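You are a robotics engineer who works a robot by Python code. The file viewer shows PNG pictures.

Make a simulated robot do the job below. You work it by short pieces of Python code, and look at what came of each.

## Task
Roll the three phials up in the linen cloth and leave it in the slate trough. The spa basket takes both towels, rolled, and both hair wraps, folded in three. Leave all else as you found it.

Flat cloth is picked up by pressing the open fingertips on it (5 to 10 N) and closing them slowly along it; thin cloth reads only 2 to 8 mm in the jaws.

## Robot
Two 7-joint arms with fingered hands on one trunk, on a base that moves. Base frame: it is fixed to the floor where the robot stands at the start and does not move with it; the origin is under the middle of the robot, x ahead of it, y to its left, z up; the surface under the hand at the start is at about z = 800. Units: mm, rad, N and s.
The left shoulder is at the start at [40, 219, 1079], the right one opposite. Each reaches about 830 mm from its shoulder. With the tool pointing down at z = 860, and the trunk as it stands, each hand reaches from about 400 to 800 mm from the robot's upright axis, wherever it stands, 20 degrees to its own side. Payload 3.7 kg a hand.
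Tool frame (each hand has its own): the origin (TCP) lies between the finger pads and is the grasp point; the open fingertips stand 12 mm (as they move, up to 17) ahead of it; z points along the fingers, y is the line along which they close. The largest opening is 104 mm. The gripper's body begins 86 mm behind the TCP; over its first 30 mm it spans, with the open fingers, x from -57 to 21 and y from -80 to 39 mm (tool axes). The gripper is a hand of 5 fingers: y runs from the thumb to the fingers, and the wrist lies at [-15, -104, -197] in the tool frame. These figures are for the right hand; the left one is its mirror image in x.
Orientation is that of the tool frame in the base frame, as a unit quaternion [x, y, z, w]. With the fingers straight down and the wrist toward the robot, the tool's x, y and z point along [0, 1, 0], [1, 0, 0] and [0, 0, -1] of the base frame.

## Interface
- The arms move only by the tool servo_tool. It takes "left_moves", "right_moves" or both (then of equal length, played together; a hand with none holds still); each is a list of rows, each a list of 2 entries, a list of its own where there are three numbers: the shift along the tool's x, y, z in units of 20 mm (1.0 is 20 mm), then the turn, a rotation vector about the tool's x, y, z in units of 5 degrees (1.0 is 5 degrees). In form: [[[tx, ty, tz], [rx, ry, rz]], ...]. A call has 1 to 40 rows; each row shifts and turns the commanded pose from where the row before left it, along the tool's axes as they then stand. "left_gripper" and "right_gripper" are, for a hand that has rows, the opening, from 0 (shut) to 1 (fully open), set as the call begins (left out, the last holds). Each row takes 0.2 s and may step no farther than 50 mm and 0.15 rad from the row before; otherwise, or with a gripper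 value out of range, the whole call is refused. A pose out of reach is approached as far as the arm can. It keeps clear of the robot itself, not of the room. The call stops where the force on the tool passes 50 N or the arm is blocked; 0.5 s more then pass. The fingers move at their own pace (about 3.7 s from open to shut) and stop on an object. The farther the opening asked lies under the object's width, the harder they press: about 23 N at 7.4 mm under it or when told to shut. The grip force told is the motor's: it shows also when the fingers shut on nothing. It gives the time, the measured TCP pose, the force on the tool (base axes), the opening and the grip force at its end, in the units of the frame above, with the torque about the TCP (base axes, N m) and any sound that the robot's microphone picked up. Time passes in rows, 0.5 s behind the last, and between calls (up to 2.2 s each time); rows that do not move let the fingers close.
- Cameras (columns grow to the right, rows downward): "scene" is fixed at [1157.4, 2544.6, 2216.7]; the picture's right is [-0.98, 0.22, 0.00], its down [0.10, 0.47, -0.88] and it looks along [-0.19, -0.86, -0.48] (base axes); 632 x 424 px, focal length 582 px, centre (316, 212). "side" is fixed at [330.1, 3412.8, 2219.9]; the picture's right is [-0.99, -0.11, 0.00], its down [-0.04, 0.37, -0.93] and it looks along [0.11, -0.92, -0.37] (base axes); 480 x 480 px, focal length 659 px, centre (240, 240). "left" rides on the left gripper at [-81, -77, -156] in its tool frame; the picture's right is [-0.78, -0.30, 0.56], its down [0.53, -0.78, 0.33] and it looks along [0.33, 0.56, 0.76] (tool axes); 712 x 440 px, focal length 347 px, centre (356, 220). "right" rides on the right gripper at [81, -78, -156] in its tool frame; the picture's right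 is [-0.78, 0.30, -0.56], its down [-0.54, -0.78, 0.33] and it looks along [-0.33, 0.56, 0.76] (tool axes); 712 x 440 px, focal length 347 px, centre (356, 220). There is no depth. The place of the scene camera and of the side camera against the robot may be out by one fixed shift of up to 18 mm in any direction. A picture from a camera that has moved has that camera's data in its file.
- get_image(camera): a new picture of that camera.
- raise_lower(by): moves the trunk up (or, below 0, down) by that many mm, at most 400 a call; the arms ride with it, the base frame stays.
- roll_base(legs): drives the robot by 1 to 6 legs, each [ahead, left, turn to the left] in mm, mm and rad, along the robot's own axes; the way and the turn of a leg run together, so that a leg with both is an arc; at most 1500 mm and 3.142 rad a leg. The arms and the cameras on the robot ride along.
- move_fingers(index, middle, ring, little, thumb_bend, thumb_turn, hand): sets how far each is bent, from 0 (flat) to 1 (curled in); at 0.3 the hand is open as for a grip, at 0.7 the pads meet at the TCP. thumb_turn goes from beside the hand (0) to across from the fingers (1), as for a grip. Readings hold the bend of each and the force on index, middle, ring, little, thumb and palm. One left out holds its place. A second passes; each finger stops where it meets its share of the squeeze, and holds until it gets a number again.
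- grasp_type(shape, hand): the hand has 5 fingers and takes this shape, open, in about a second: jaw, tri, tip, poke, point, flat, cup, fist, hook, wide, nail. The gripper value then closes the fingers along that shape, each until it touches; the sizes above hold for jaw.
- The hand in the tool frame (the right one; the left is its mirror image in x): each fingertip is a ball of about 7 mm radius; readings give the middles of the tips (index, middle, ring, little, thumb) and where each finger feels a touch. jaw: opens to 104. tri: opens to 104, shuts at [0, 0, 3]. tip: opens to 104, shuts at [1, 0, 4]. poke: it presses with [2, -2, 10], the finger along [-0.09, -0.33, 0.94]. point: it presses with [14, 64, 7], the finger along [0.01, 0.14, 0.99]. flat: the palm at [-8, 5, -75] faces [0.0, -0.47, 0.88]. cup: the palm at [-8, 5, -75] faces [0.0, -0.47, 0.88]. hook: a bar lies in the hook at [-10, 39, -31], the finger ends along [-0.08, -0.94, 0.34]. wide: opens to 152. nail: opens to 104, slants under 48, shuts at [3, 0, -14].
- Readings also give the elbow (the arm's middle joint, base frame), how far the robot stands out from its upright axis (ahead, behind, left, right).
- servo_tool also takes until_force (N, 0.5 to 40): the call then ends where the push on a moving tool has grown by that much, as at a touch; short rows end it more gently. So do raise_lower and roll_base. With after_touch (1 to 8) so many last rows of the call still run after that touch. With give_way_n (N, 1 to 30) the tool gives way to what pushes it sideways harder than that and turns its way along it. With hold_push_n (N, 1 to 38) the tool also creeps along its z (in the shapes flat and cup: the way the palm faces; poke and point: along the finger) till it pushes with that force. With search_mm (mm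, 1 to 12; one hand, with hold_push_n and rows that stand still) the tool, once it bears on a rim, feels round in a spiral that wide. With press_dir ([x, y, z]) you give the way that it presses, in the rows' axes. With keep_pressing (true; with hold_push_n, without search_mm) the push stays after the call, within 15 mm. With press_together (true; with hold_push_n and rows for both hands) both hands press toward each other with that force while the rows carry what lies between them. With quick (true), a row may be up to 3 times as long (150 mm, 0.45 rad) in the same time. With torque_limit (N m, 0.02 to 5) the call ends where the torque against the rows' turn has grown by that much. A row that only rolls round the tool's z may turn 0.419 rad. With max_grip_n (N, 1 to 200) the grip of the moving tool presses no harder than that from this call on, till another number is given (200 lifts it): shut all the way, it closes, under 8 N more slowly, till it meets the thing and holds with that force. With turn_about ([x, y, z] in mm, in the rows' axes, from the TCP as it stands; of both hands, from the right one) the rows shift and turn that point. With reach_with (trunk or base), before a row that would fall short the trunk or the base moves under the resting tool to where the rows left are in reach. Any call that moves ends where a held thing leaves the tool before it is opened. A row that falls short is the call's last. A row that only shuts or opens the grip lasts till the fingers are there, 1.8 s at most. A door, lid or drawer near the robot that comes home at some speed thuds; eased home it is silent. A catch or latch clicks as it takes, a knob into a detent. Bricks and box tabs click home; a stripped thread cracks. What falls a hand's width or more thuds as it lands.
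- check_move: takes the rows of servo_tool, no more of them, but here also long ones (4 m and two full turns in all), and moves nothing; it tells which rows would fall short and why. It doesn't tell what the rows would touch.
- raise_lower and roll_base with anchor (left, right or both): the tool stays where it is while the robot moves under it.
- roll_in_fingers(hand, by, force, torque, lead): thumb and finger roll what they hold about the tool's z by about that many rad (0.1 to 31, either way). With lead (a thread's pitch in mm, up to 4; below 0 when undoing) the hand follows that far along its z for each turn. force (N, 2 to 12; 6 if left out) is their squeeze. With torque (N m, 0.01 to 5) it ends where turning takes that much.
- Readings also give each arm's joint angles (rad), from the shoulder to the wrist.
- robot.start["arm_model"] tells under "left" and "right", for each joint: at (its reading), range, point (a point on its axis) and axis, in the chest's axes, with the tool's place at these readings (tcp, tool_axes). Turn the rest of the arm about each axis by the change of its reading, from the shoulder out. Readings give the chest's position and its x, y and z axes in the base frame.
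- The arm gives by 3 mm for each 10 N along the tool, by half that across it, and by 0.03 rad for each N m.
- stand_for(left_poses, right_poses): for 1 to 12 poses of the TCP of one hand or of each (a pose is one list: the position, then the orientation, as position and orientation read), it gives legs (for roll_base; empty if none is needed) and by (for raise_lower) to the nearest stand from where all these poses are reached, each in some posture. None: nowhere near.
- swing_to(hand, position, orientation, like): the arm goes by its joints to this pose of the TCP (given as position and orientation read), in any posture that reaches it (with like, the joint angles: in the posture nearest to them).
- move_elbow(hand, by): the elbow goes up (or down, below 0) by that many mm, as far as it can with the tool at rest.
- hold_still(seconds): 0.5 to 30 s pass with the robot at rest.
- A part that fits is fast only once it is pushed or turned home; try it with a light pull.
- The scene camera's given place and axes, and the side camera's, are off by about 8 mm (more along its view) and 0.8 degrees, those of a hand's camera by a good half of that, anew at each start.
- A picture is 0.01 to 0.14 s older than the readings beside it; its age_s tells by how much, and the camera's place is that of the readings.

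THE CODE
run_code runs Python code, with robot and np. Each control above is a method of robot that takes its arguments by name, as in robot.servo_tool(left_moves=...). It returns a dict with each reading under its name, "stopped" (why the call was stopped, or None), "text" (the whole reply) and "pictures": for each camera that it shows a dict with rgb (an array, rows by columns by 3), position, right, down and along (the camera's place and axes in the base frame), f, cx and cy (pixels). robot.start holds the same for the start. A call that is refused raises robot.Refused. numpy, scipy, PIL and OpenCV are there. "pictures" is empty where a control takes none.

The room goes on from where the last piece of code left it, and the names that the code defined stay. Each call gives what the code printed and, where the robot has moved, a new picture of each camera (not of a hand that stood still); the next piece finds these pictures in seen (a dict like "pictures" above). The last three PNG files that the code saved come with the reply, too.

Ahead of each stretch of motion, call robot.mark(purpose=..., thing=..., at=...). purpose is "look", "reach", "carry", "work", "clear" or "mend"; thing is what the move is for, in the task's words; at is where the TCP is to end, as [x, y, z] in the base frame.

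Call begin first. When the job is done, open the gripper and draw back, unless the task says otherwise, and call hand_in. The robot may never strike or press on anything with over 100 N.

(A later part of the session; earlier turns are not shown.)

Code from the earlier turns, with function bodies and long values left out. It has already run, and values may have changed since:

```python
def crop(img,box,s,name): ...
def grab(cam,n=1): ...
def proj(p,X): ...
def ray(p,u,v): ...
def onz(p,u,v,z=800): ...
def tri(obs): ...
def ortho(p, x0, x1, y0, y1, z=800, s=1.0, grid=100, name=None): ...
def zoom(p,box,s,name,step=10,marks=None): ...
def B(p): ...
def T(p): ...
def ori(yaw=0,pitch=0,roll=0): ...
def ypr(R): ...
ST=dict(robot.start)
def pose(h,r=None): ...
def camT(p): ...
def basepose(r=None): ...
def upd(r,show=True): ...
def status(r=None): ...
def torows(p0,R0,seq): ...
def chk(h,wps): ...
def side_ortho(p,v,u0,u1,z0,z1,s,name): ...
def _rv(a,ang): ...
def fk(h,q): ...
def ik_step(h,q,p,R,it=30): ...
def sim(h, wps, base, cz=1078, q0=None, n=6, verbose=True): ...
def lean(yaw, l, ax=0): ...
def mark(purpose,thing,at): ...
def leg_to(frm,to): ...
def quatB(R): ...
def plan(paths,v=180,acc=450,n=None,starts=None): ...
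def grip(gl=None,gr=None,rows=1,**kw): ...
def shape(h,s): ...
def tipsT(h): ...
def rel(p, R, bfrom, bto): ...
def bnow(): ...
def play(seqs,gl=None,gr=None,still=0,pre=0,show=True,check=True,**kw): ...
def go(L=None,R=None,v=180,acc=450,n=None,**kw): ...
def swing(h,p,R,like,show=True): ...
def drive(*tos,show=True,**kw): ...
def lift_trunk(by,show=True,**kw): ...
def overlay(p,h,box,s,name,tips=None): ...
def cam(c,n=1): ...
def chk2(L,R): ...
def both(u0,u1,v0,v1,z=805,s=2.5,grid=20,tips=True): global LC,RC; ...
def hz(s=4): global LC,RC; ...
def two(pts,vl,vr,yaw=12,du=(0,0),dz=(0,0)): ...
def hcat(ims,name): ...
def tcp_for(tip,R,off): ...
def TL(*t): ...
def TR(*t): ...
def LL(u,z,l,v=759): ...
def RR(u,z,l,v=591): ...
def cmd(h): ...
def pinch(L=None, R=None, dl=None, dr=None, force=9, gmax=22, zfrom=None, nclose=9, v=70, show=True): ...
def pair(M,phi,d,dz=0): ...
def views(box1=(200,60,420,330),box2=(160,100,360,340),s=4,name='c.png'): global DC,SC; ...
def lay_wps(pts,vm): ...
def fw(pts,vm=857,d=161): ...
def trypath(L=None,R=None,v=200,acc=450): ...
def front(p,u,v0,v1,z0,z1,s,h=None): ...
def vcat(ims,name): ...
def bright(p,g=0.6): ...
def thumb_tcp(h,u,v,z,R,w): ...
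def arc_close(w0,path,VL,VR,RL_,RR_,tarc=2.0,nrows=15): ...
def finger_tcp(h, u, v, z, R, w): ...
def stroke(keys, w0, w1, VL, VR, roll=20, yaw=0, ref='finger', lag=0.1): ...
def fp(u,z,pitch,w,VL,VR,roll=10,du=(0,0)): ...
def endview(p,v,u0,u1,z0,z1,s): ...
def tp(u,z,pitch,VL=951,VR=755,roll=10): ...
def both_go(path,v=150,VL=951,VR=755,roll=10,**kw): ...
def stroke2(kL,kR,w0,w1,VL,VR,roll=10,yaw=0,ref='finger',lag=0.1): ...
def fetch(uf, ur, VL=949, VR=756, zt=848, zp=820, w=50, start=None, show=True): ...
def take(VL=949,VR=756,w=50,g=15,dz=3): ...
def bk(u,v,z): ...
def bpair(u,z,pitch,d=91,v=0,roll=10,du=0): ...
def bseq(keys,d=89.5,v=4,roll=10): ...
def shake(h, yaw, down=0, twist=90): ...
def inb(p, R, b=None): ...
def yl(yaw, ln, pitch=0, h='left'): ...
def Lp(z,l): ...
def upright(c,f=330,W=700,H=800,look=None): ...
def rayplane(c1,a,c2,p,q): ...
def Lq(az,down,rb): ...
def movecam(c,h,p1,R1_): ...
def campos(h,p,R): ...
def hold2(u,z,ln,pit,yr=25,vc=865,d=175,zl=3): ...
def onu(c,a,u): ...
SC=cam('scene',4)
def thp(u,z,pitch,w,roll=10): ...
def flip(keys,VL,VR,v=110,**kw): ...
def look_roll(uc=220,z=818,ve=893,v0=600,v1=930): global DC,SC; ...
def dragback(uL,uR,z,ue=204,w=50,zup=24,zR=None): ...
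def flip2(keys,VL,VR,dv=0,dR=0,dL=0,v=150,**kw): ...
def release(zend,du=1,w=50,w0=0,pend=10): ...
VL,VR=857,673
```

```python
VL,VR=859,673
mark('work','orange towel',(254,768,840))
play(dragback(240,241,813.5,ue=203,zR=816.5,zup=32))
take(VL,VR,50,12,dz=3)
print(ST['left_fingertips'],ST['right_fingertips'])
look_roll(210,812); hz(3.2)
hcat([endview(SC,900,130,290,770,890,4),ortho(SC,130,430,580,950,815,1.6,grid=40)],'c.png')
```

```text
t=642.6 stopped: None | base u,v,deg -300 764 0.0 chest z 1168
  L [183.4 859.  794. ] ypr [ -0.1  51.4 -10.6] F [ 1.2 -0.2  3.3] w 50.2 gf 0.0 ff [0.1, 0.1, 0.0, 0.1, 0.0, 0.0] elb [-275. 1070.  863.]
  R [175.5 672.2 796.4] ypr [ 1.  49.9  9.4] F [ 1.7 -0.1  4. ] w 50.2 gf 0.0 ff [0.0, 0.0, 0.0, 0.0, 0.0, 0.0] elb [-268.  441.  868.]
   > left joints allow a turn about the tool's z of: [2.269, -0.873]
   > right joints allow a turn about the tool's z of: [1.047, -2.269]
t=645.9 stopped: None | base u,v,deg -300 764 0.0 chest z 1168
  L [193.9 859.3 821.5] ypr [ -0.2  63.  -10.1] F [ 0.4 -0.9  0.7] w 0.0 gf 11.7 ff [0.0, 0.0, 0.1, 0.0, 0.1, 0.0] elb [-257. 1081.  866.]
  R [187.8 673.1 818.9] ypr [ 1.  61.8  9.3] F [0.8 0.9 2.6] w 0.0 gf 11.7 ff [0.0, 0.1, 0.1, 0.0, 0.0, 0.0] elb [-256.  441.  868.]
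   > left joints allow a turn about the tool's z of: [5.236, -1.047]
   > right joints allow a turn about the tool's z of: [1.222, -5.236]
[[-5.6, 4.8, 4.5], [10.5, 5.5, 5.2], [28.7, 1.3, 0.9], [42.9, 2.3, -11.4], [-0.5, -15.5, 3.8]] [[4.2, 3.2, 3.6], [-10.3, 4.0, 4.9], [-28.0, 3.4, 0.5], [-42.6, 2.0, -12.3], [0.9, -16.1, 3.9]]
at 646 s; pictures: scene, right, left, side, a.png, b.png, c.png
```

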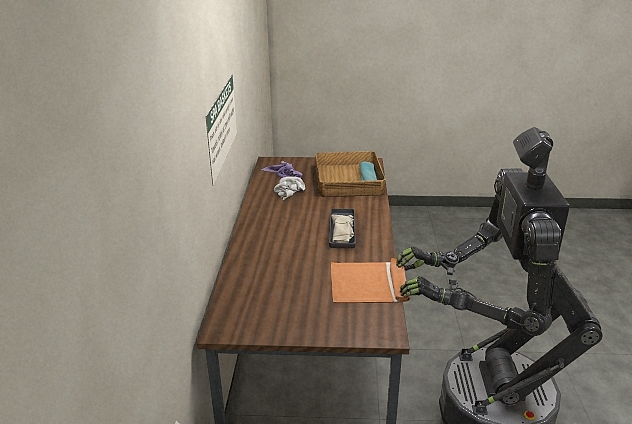

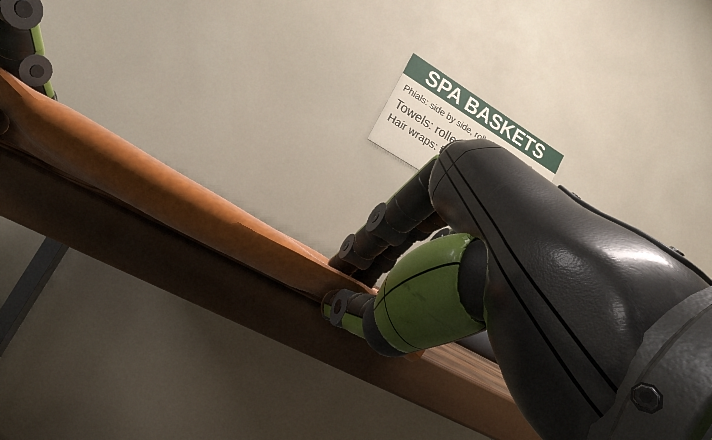

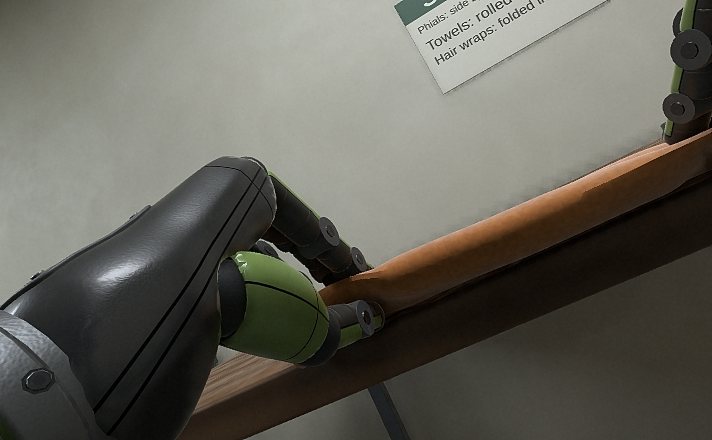

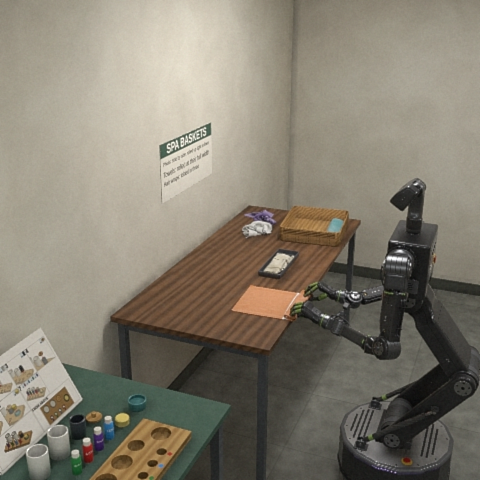

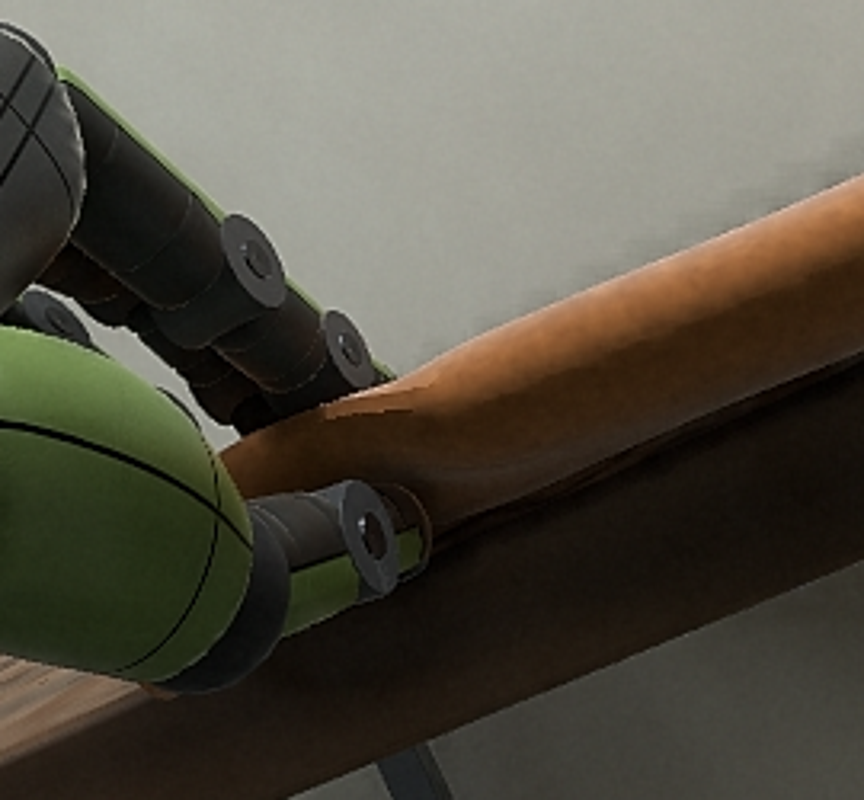

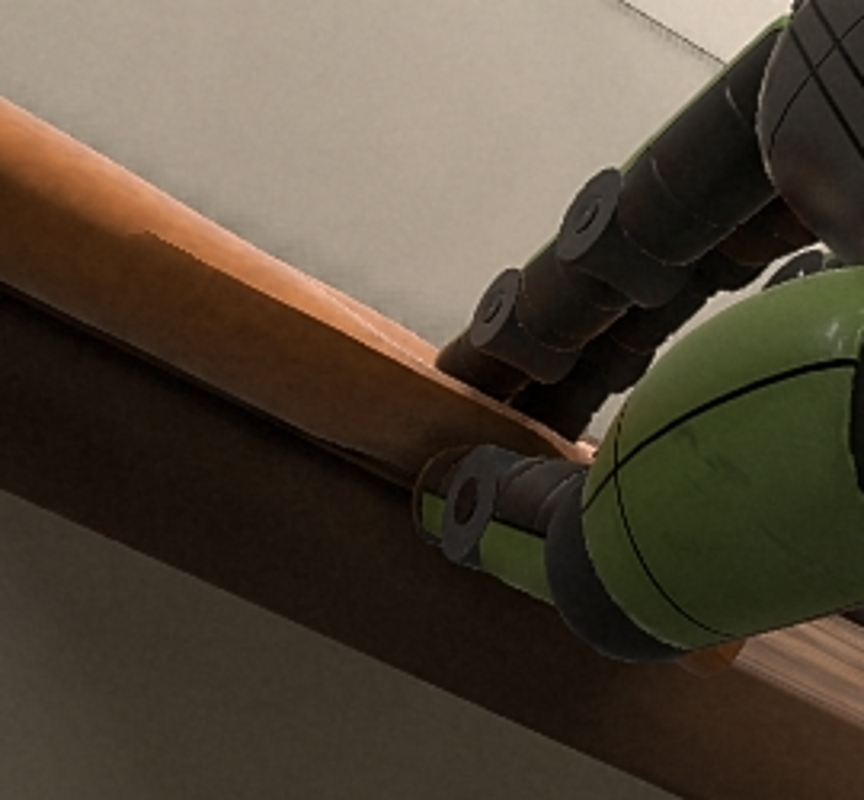

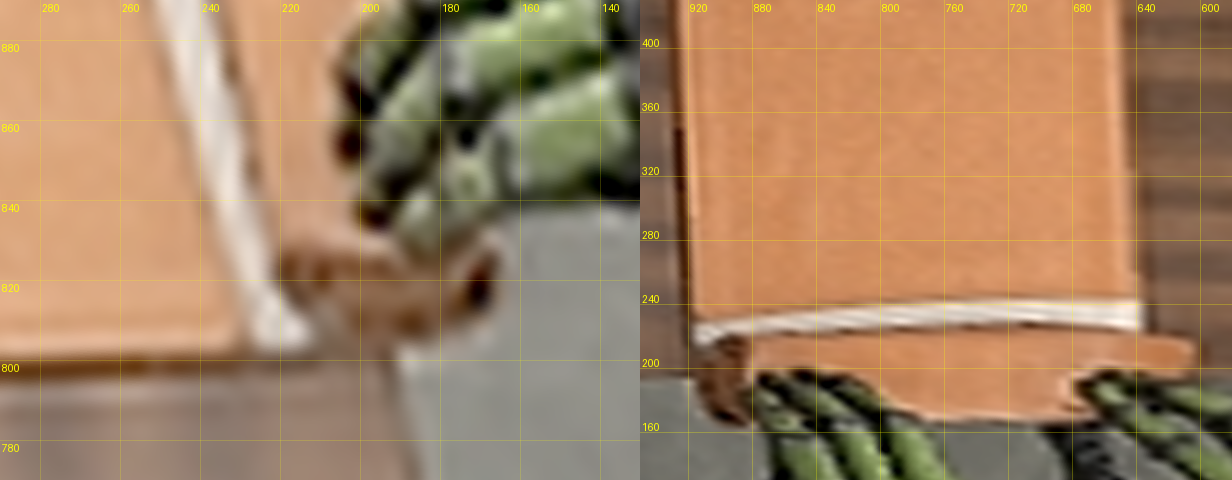

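```python
flip2([(172,826,58),(180,846,34),(207,858,2),(236,851,-23),(251,841,-33)],VL,VR+1,dv=3,dR=5)
print(ST['left_fingertips'],ST['right_fingertips'])
VL,VR=862,677
release(834,du=4)
look_roll(230,828,ve=903)
```

```text
t=650.9 stopped: None | base u,v,deg -300 764 0.0 chest z 1168
  L [256.4 861.5 842.1] ypr [ -0.8 -31.9 -10.4] F [ 0.2 -1.  -0.5] w 0.0 gf 12.0 ff [0.0, 0.1, 0.0, 0.0, 0.0, 0.1] elb [   7. 1037. 1004.]
  R [256.1 678.1 837.5] ypr [  0.4 -33.1   9.7] F [ 0.1  0.5 -0.1] w 0.0 gf 12.6 ff [0.0, 0.1, 0.1, 0.1, 0.0, 0.0] elb [   8.  510. 1002.]
   > left joints allow a turn about the tool's z of: [1.047, -1.047]
   > right joints allow a turn about the tool's z of: [0.873, -1.047]
[[-6.1, 2.2, 3.9], [10.7, 3.5, 4.2], [28.3, 0.2, 0.6], [42.9, 2.3, -11.4], [0.0, -17.7, 5.0]] [[5.4, 2.0, 3.2], [-10.3, 2.8, 4.1], [-27.8, 0.5, -0.2], [-42.6, 2.0, -12.3], [0.9, -16.1, 3.9]]
t=653.3 stopped: None | base u,v,deg -300 764 0.0 chest z 1168
  L [273.  861.8 842.6] ypr [ -0.7  10.7 -10.3] F [ 0.5 -0.8 -0.3] w 49.5 gf 0.1 ff [0.1, 0.0, 0.0, 0.1, 0.1, 0.0] elb [ -80. 1099.  934.]
  R [276.4 677.4 839.3] ypr [0.4 9.4 9.8] F [-0.2  0.1  0.4] w 50.5 gf 0.1 ff [0.0, 0.0, 0.0, 0.1, 0.0, 0.0] elb [-76. 449. 928.]
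   > left joints allow a turn about the tool's z of: [2.618, -1.745]
   > right joints allow a turn about the tool's z of: [2.443, -2.443]
at 653 s; pictures: scene, right, left, side, c.png, a.png, b.png
```

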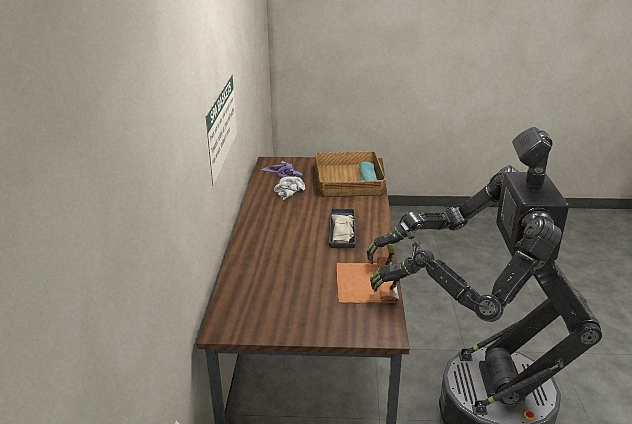

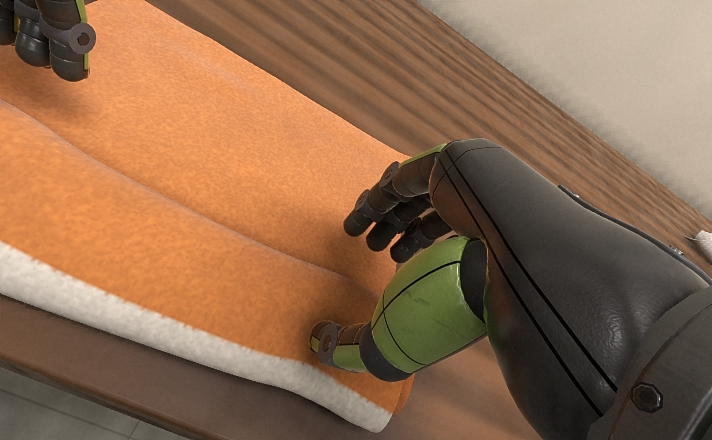

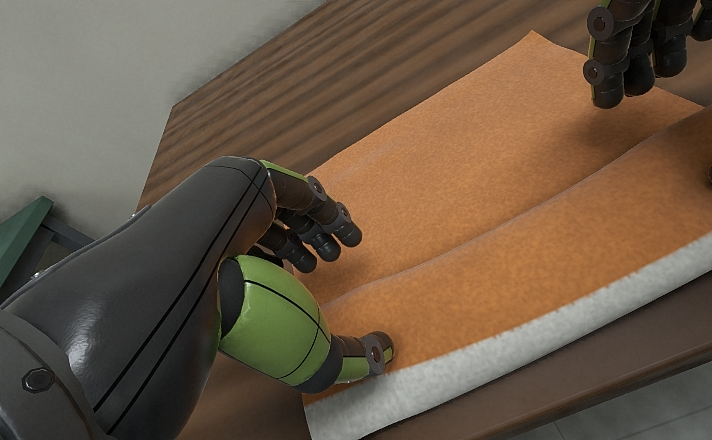

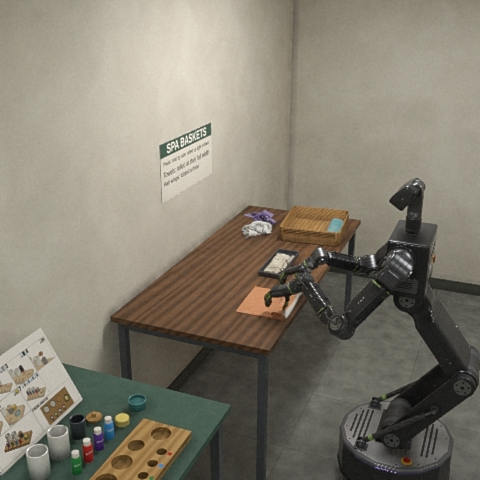

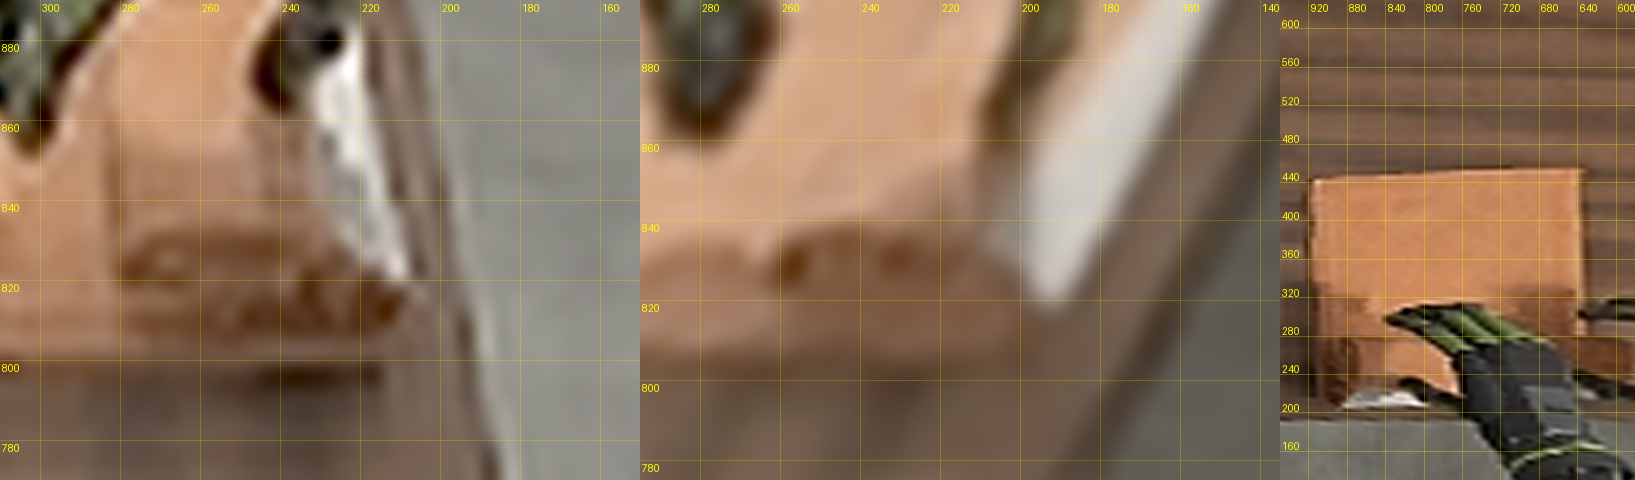

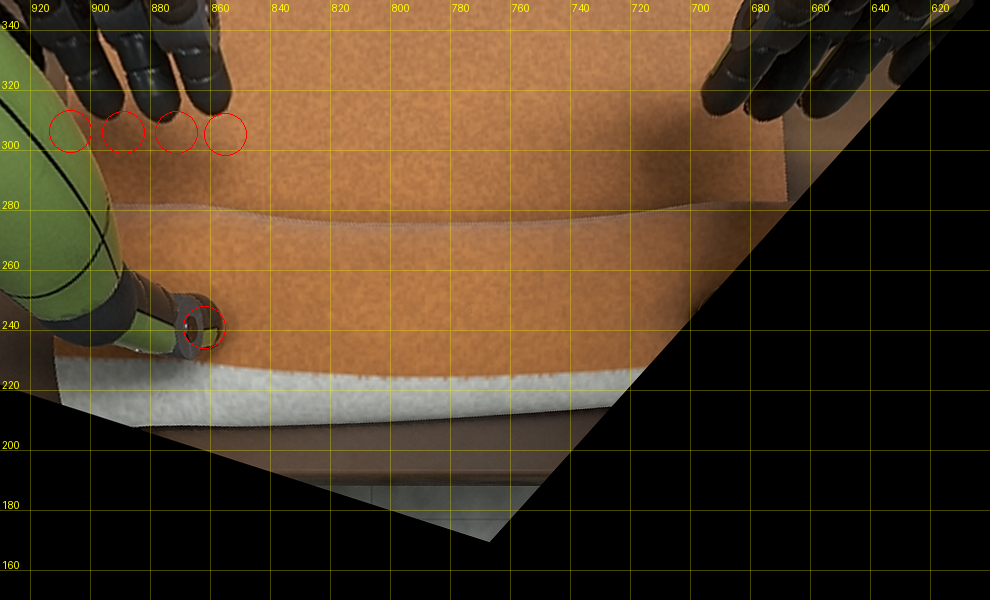

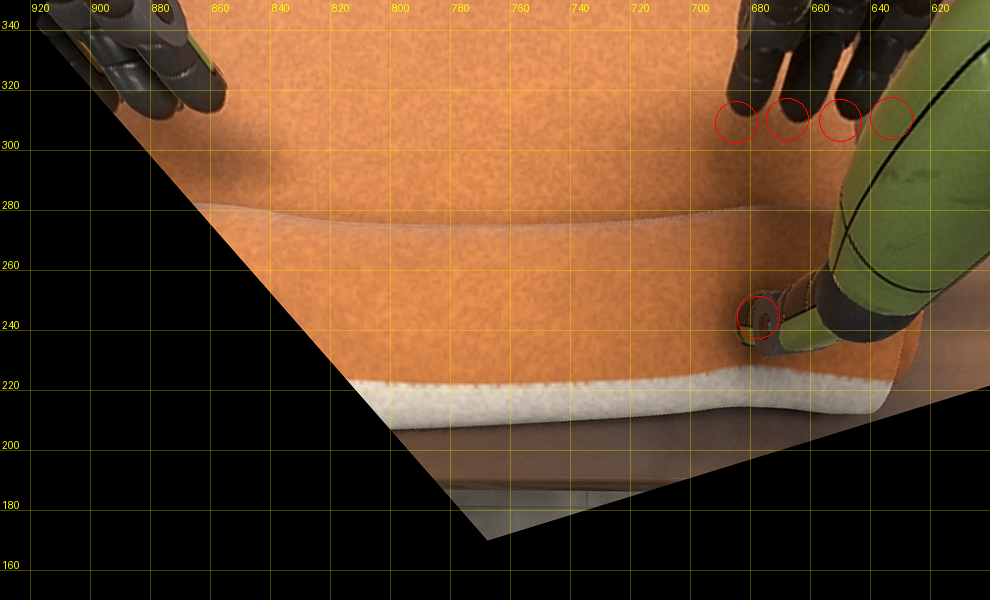

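```python
VL,VR=864,679
mark('work','orange towel',(254,774,842))
play(dragback(247,250,816.5,ue=204,zR=819.5,zup=32))
take(VL,VR,50,9,dz=4)
print(ST['left_fingertips'],ST['right_fingertips'])
look_roll(210,812); hz(3.2)
hcat([endview(SC,905,130,290,770,890,4),ortho(SC,130,430,580,950,815,1.6,grid=40)],'c.png')
```

```text
t=656.5 stopped: None | base u,v,deg -300 764 0.0 chest z 1168
  L [184.  864.4 797.2] ypr [ -0.5  51.  -10.1] F [ 1.5 -0.4  3.6] w 50.2 gf 0.0 ff [0.0, 0.1, 0.1, 0.0, 0.1, 0.0] elb [-281. 1065.  863.]
  R [176.2 678.  799.8] ypr [ 1.1 49.8  9.4] F [ 0.7 -0.1  4.1] w 49.2 gf 0.0 ff [0.1, 0.0, 0.0, 0.0, 0.0, 0.1] elb [-276.  459.  863.]
   > left joints allow a turn about the tool's z of: [2.269, -0.873]
   > right joints allow a turn about the tool's z of: [0.873, -2.269]
t=659.6 stopped: None | base u,v,deg -300 764 0.0 chest z 1168
  L [193.7 864.  823. ] ypr [  0.6  63.1 -10.8] F [ 1.  -1.5  0.6] w 0.0 gf 8.5 ff [0.0, 0.1, 0.0, 0.1, 0.0, 0.0] elb [-263. 1078.  865.]
  R [187.7 679.5 820.1] ypr [ 1.6 61.7  8.9] F [0.7 0.5 2.5] w 2.3 gf 8.9 ff [0.0, 0.0, 0.0, 0.0, 0.0, 0.0] elb [-262.  454.  864.]
   > left joints allow a turn about the tool's z of: [5.236, -1.047]
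   > right joints allow a turn about the tool's z of: [1.047, -5.236]
[[-7.3, 4.1, 3.7], [11.3, 4.6, 5.0], [27.9, 2.2, 1.6], [42.7, 1.5, -12.9], [-0.5, -18.6, 4.1]] [[7.6, 10.1, 4.4], [-10.4, 8.0, 4.1], [-27.8, 4.5, 0.5], [-43.0, 1.5, -12.9], [0.7, -16.3, 4.0]]
at 660 s; pictures: scene, right, left, side, a.png, b.png, c.png
```

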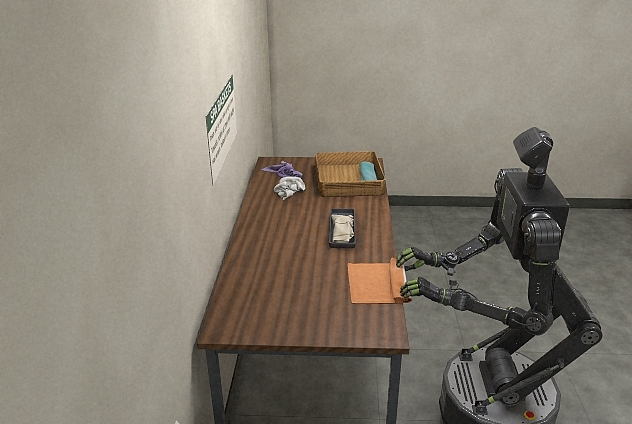

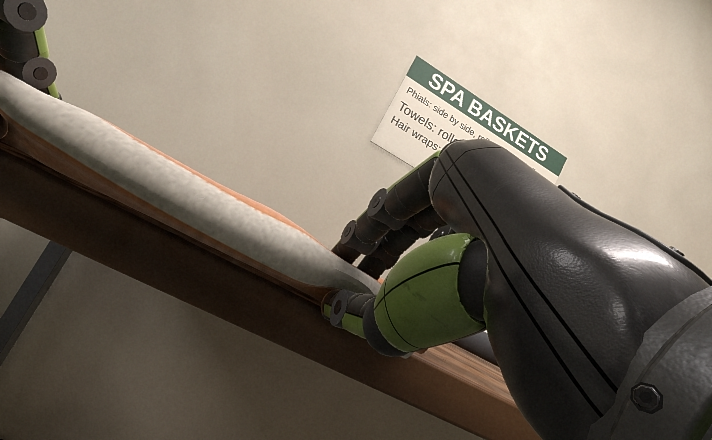

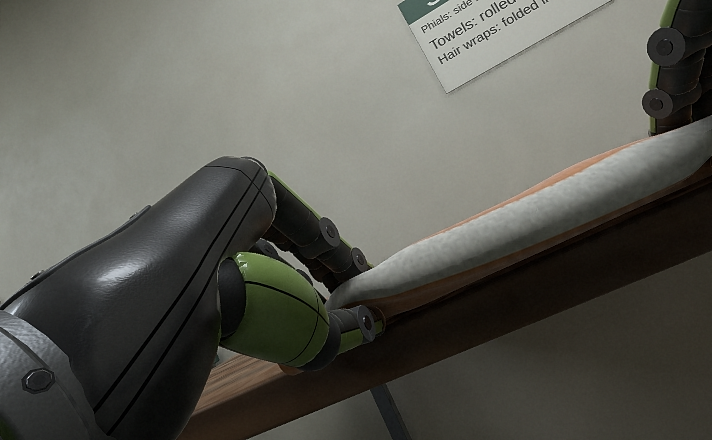

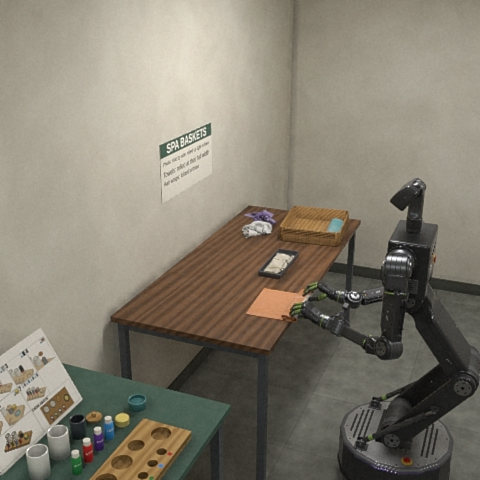

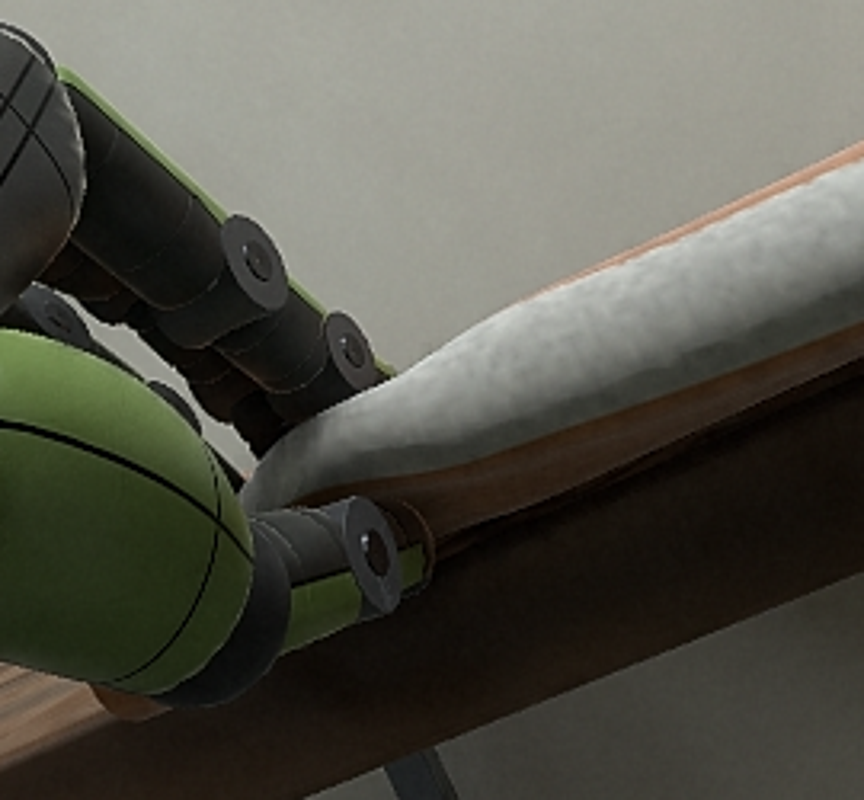

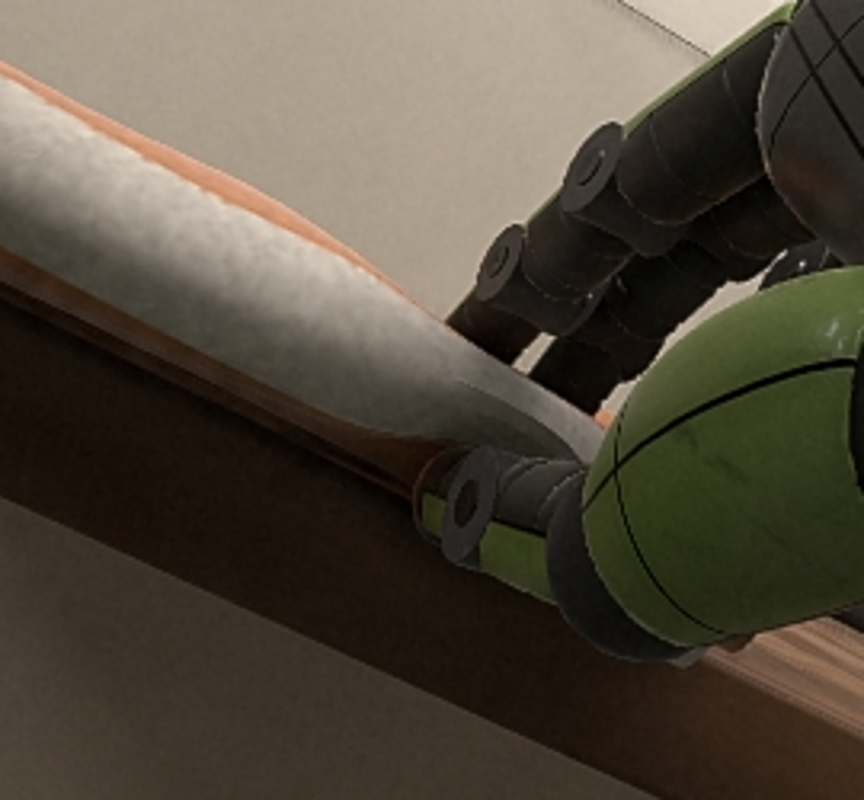

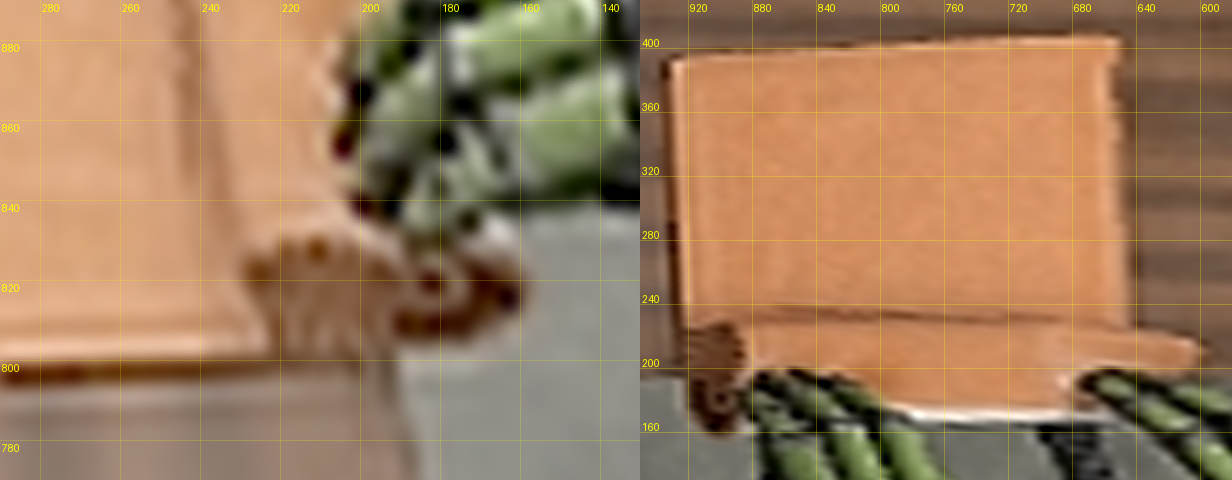

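```python
flip2([(169,827,58),(178,849,34),(206,863,2),(236,856,-23),(251,845,-33)],VL,VR+1,dv=6,dR=4)
print(ST['left_fingertips'],ST['right_fingertips'])
VL,VR=870,686
release(838,du=3)
look_roll(230,830,ve=908)
```

```text
t=664.5 stopped: None | base u,v,deg -300 764 0.0 chest z 1168
  L [256.3 870.  846.2] ypr [ -0.8 -32.  -10.4] F [ 0.5 -1.5 -0.5] w 0.0 gf 9.1 ff [0.1, 0.1, 0.0, 0.0, 0.0, 0.0] elb [   5. 1039. 1003.]
  R [255.2 687.2 841.2] ypr [  0.3 -33.4   9.6] F [-0.   0.9  0. ] w 2.3 gf 9.0 ff [0.0, 0.0, 0.1, 0.0, 0.1, 0.0] elb [  12.  513. 1006.]
   > left joints allow a turn about the tool's z of: [1.047, -1.047]
   > right joints allow a turn about the tool's z of: [0.873, -1.047]
[[-6.4, 3.0, 3.9], [11.3, 3.6, 4.7], [27.4, 1.3, -0.4], [42.7, 1.5, -12.9], [-0.5, -18.6, 4.1]] [[5.9, 7.4, 4.2], [-11.1, 6.5, 3.5], [-27.3, 1.6, -0.2], [-43.0, 1.5, -12.9], [0.2, -15.1, 4.3]]
t=666.9 stopped: None | base u,v,deg -300 764 0.0 chest z 1168
  L [272.7 870.4 845.8] ypr [ -0.4  11.1 -10.3] F [ 0.4 -0.8 -0.1] w 49.2 gf 0.1 ff [0.0, 0.0, 0.1, 0.0, 0.0, 0.0] elb [ -85. 1100.  930.]
  R [274.7 685.8 843.5] ypr [0.4 9.4 9.6] F [0.  0.3 0.4] w 50.2 gf 0.0 ff [0.0, 0.0, 0.0, 0.0, 0.0, 0.0] elb [-70. 448. 932.]
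   > left joints allow a turn about the tool's z of: [2.793, -1.745]
   > right joints allow a turn about the tool's z of: [1.92, -2.443]
at 667 s; pictures: scene, right, left, side, c.png, a.png, b.png
```

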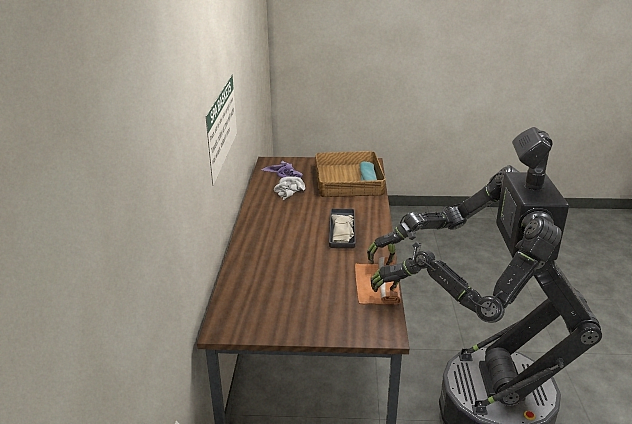

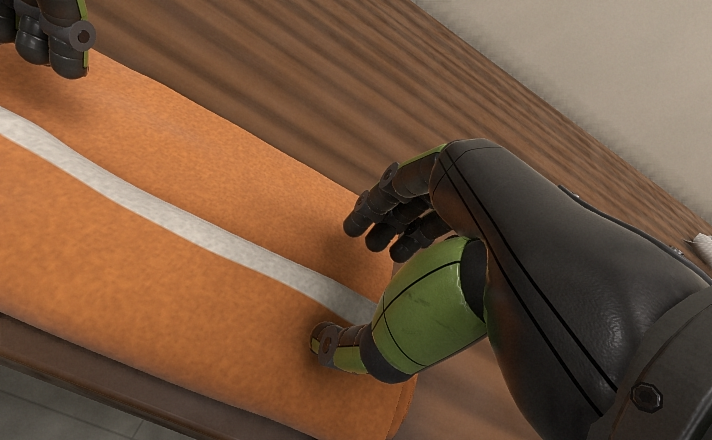

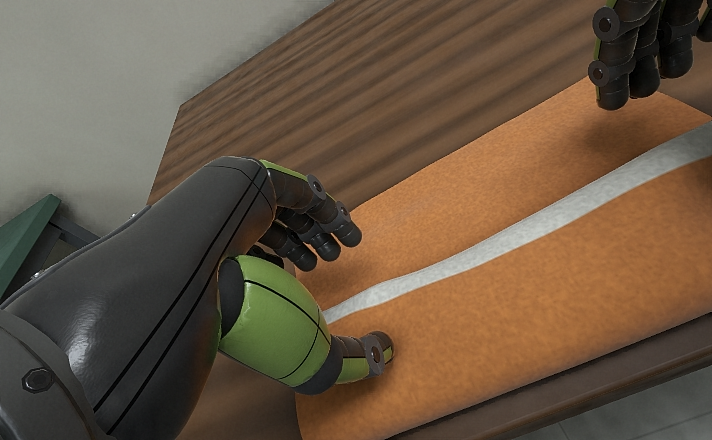

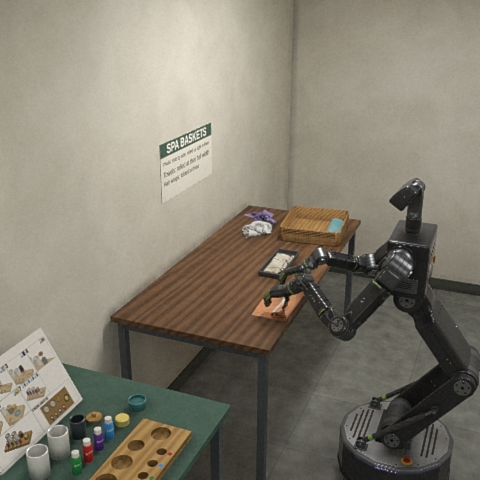

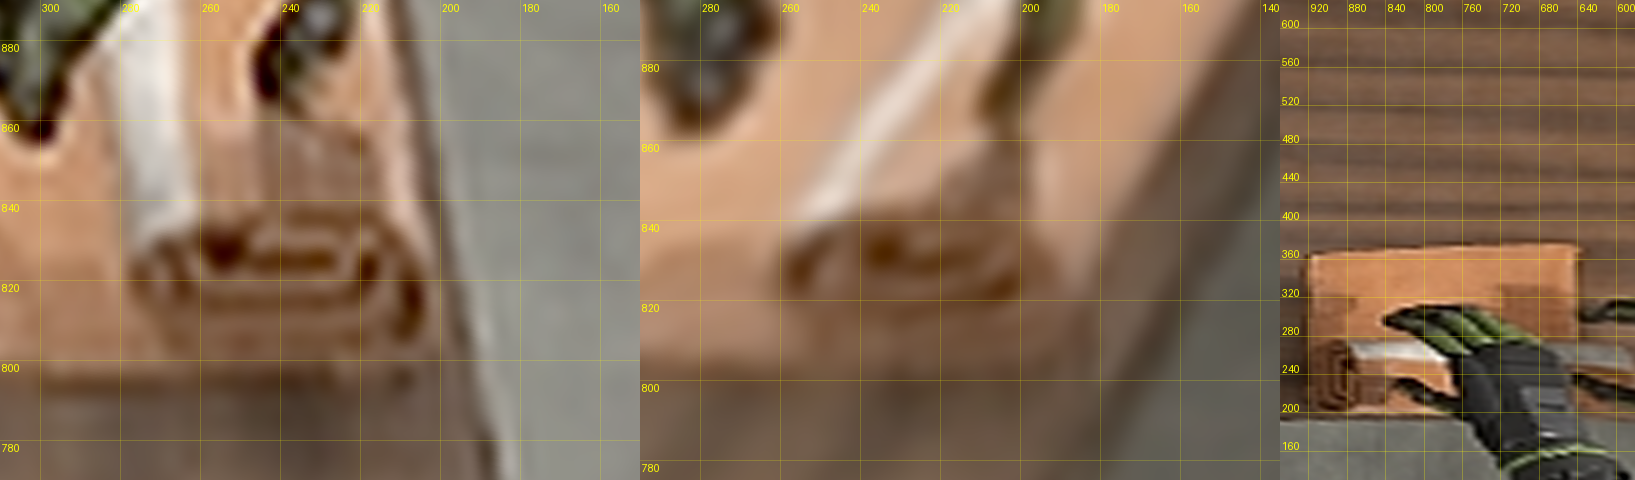

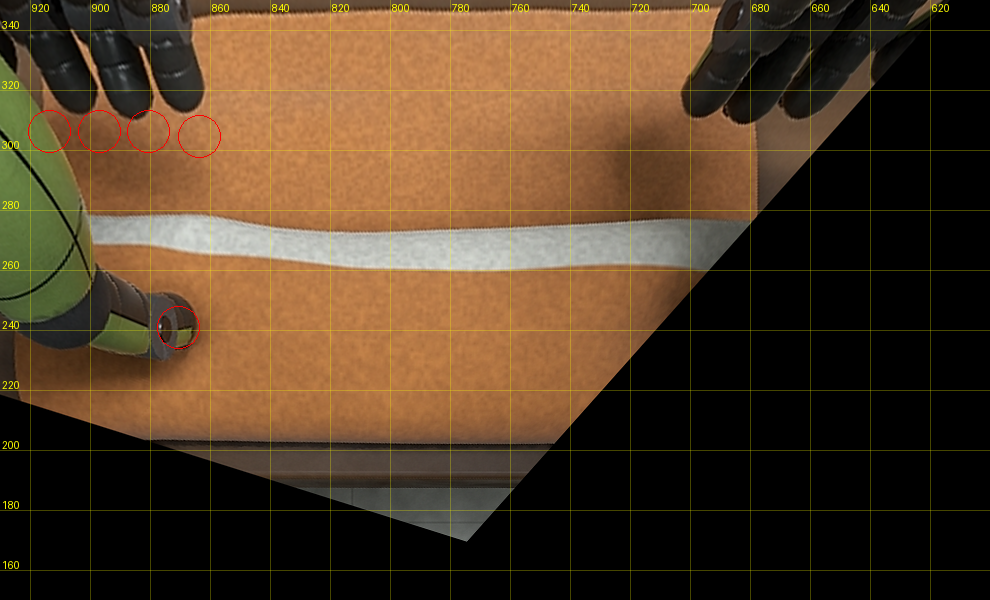

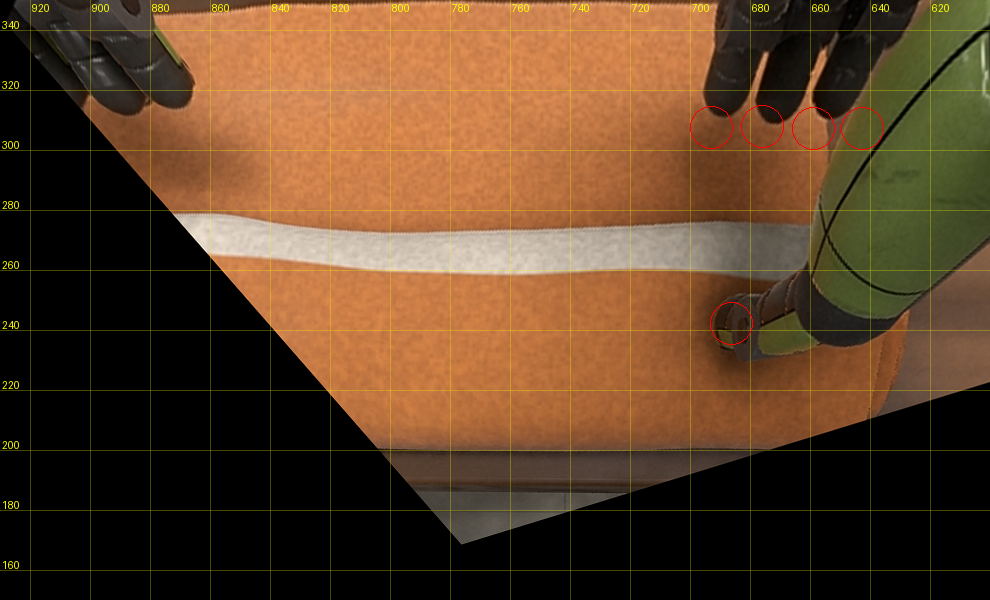

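```python
VL,VR=872,688
mark('work','orange towel',(256,782,846))
play(dragback(241,241,819.5,ue=204,zR=822.5,zup=32))
take(VL,VR,50,8,dz=5)
print(ST['left_fingertips'],ST['right_fingertips'])
look_roll(210,812); hz(3.2)
hcat([endview(SC,912,130,290,770,890,4),ortho(SC,130,430,580,950,815,1.6,grid=40)],'c.png')
```

```text
t=670.2 stopped: None | base u,v,deg -300 764 0.0 chest z 1168
  L [183.7 871.5 800.8] ypr [ -0.5  51.1 -10.2] F [ 1.7 -1.3  3.6] w 50.2 gf 0.0 ff [0.1, 0.0, 0.0, 0.1, 0.1, 0.1] elb [-295. 1048.  859.]
  R [177.1 686.9 802.3] ypr [ 0.9 49.9  9.6] F [1.7 0.3 4.6] w 50.2 gf 0.1 ff [0.0, 0.1, 0.1, 0.1, 0.0, 0.0] elb [-253.  440.  868.]
   > left joints allow a turn about the tool's z of: [2.269, -0.698]
   > right joints allow a turn about the tool's z of: [1.047, -2.269]
t=673.6 stopped: None | base u,v,deg -300 764 0.0 chest z 1168
  L [193.8 872.3 824. ] ypr [ -0.   63.1 -10.7] F [ 0.9 -1.   1.9] w 0.0 gf 8.1 ff [0.0, 0.0, 0.1, 0.0, 0.0, 0.0] elb [-268. 1079.  866.]
  R [188.8 688.8 820.5] ypr [ 1.7 61.7  9. ] F [ 0.1 -0.1  1.4] w 4.6 gf 8.3 ff [0.0, 0.0, 0.1, 0.1, 0.0, 0.0] elb [-243.  442.  868.]
   > left joints allow a turn about the tool's z of: [5.236, -0.873]
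   > right joints allow a turn about the tool's z of: [1.222, -5.236]
[[-6.1, 5.1, 5.4], [11.5, 6.1, 7.1], [29.2, 3.0, 0.7], [42.4, 2.0, -11.8], [0.3, -20.7, 5.4]] [[6.4, 15.1, 3.7], [-10.7, 12.6, 5.6], [-27.3, 8.7, 0.8], [-41.8, 8.6, -13.5], [0.5, -11.0, 3.0]]
at 674 s; pictures: scene, right, left, side, a.png, b.png, c.png
```

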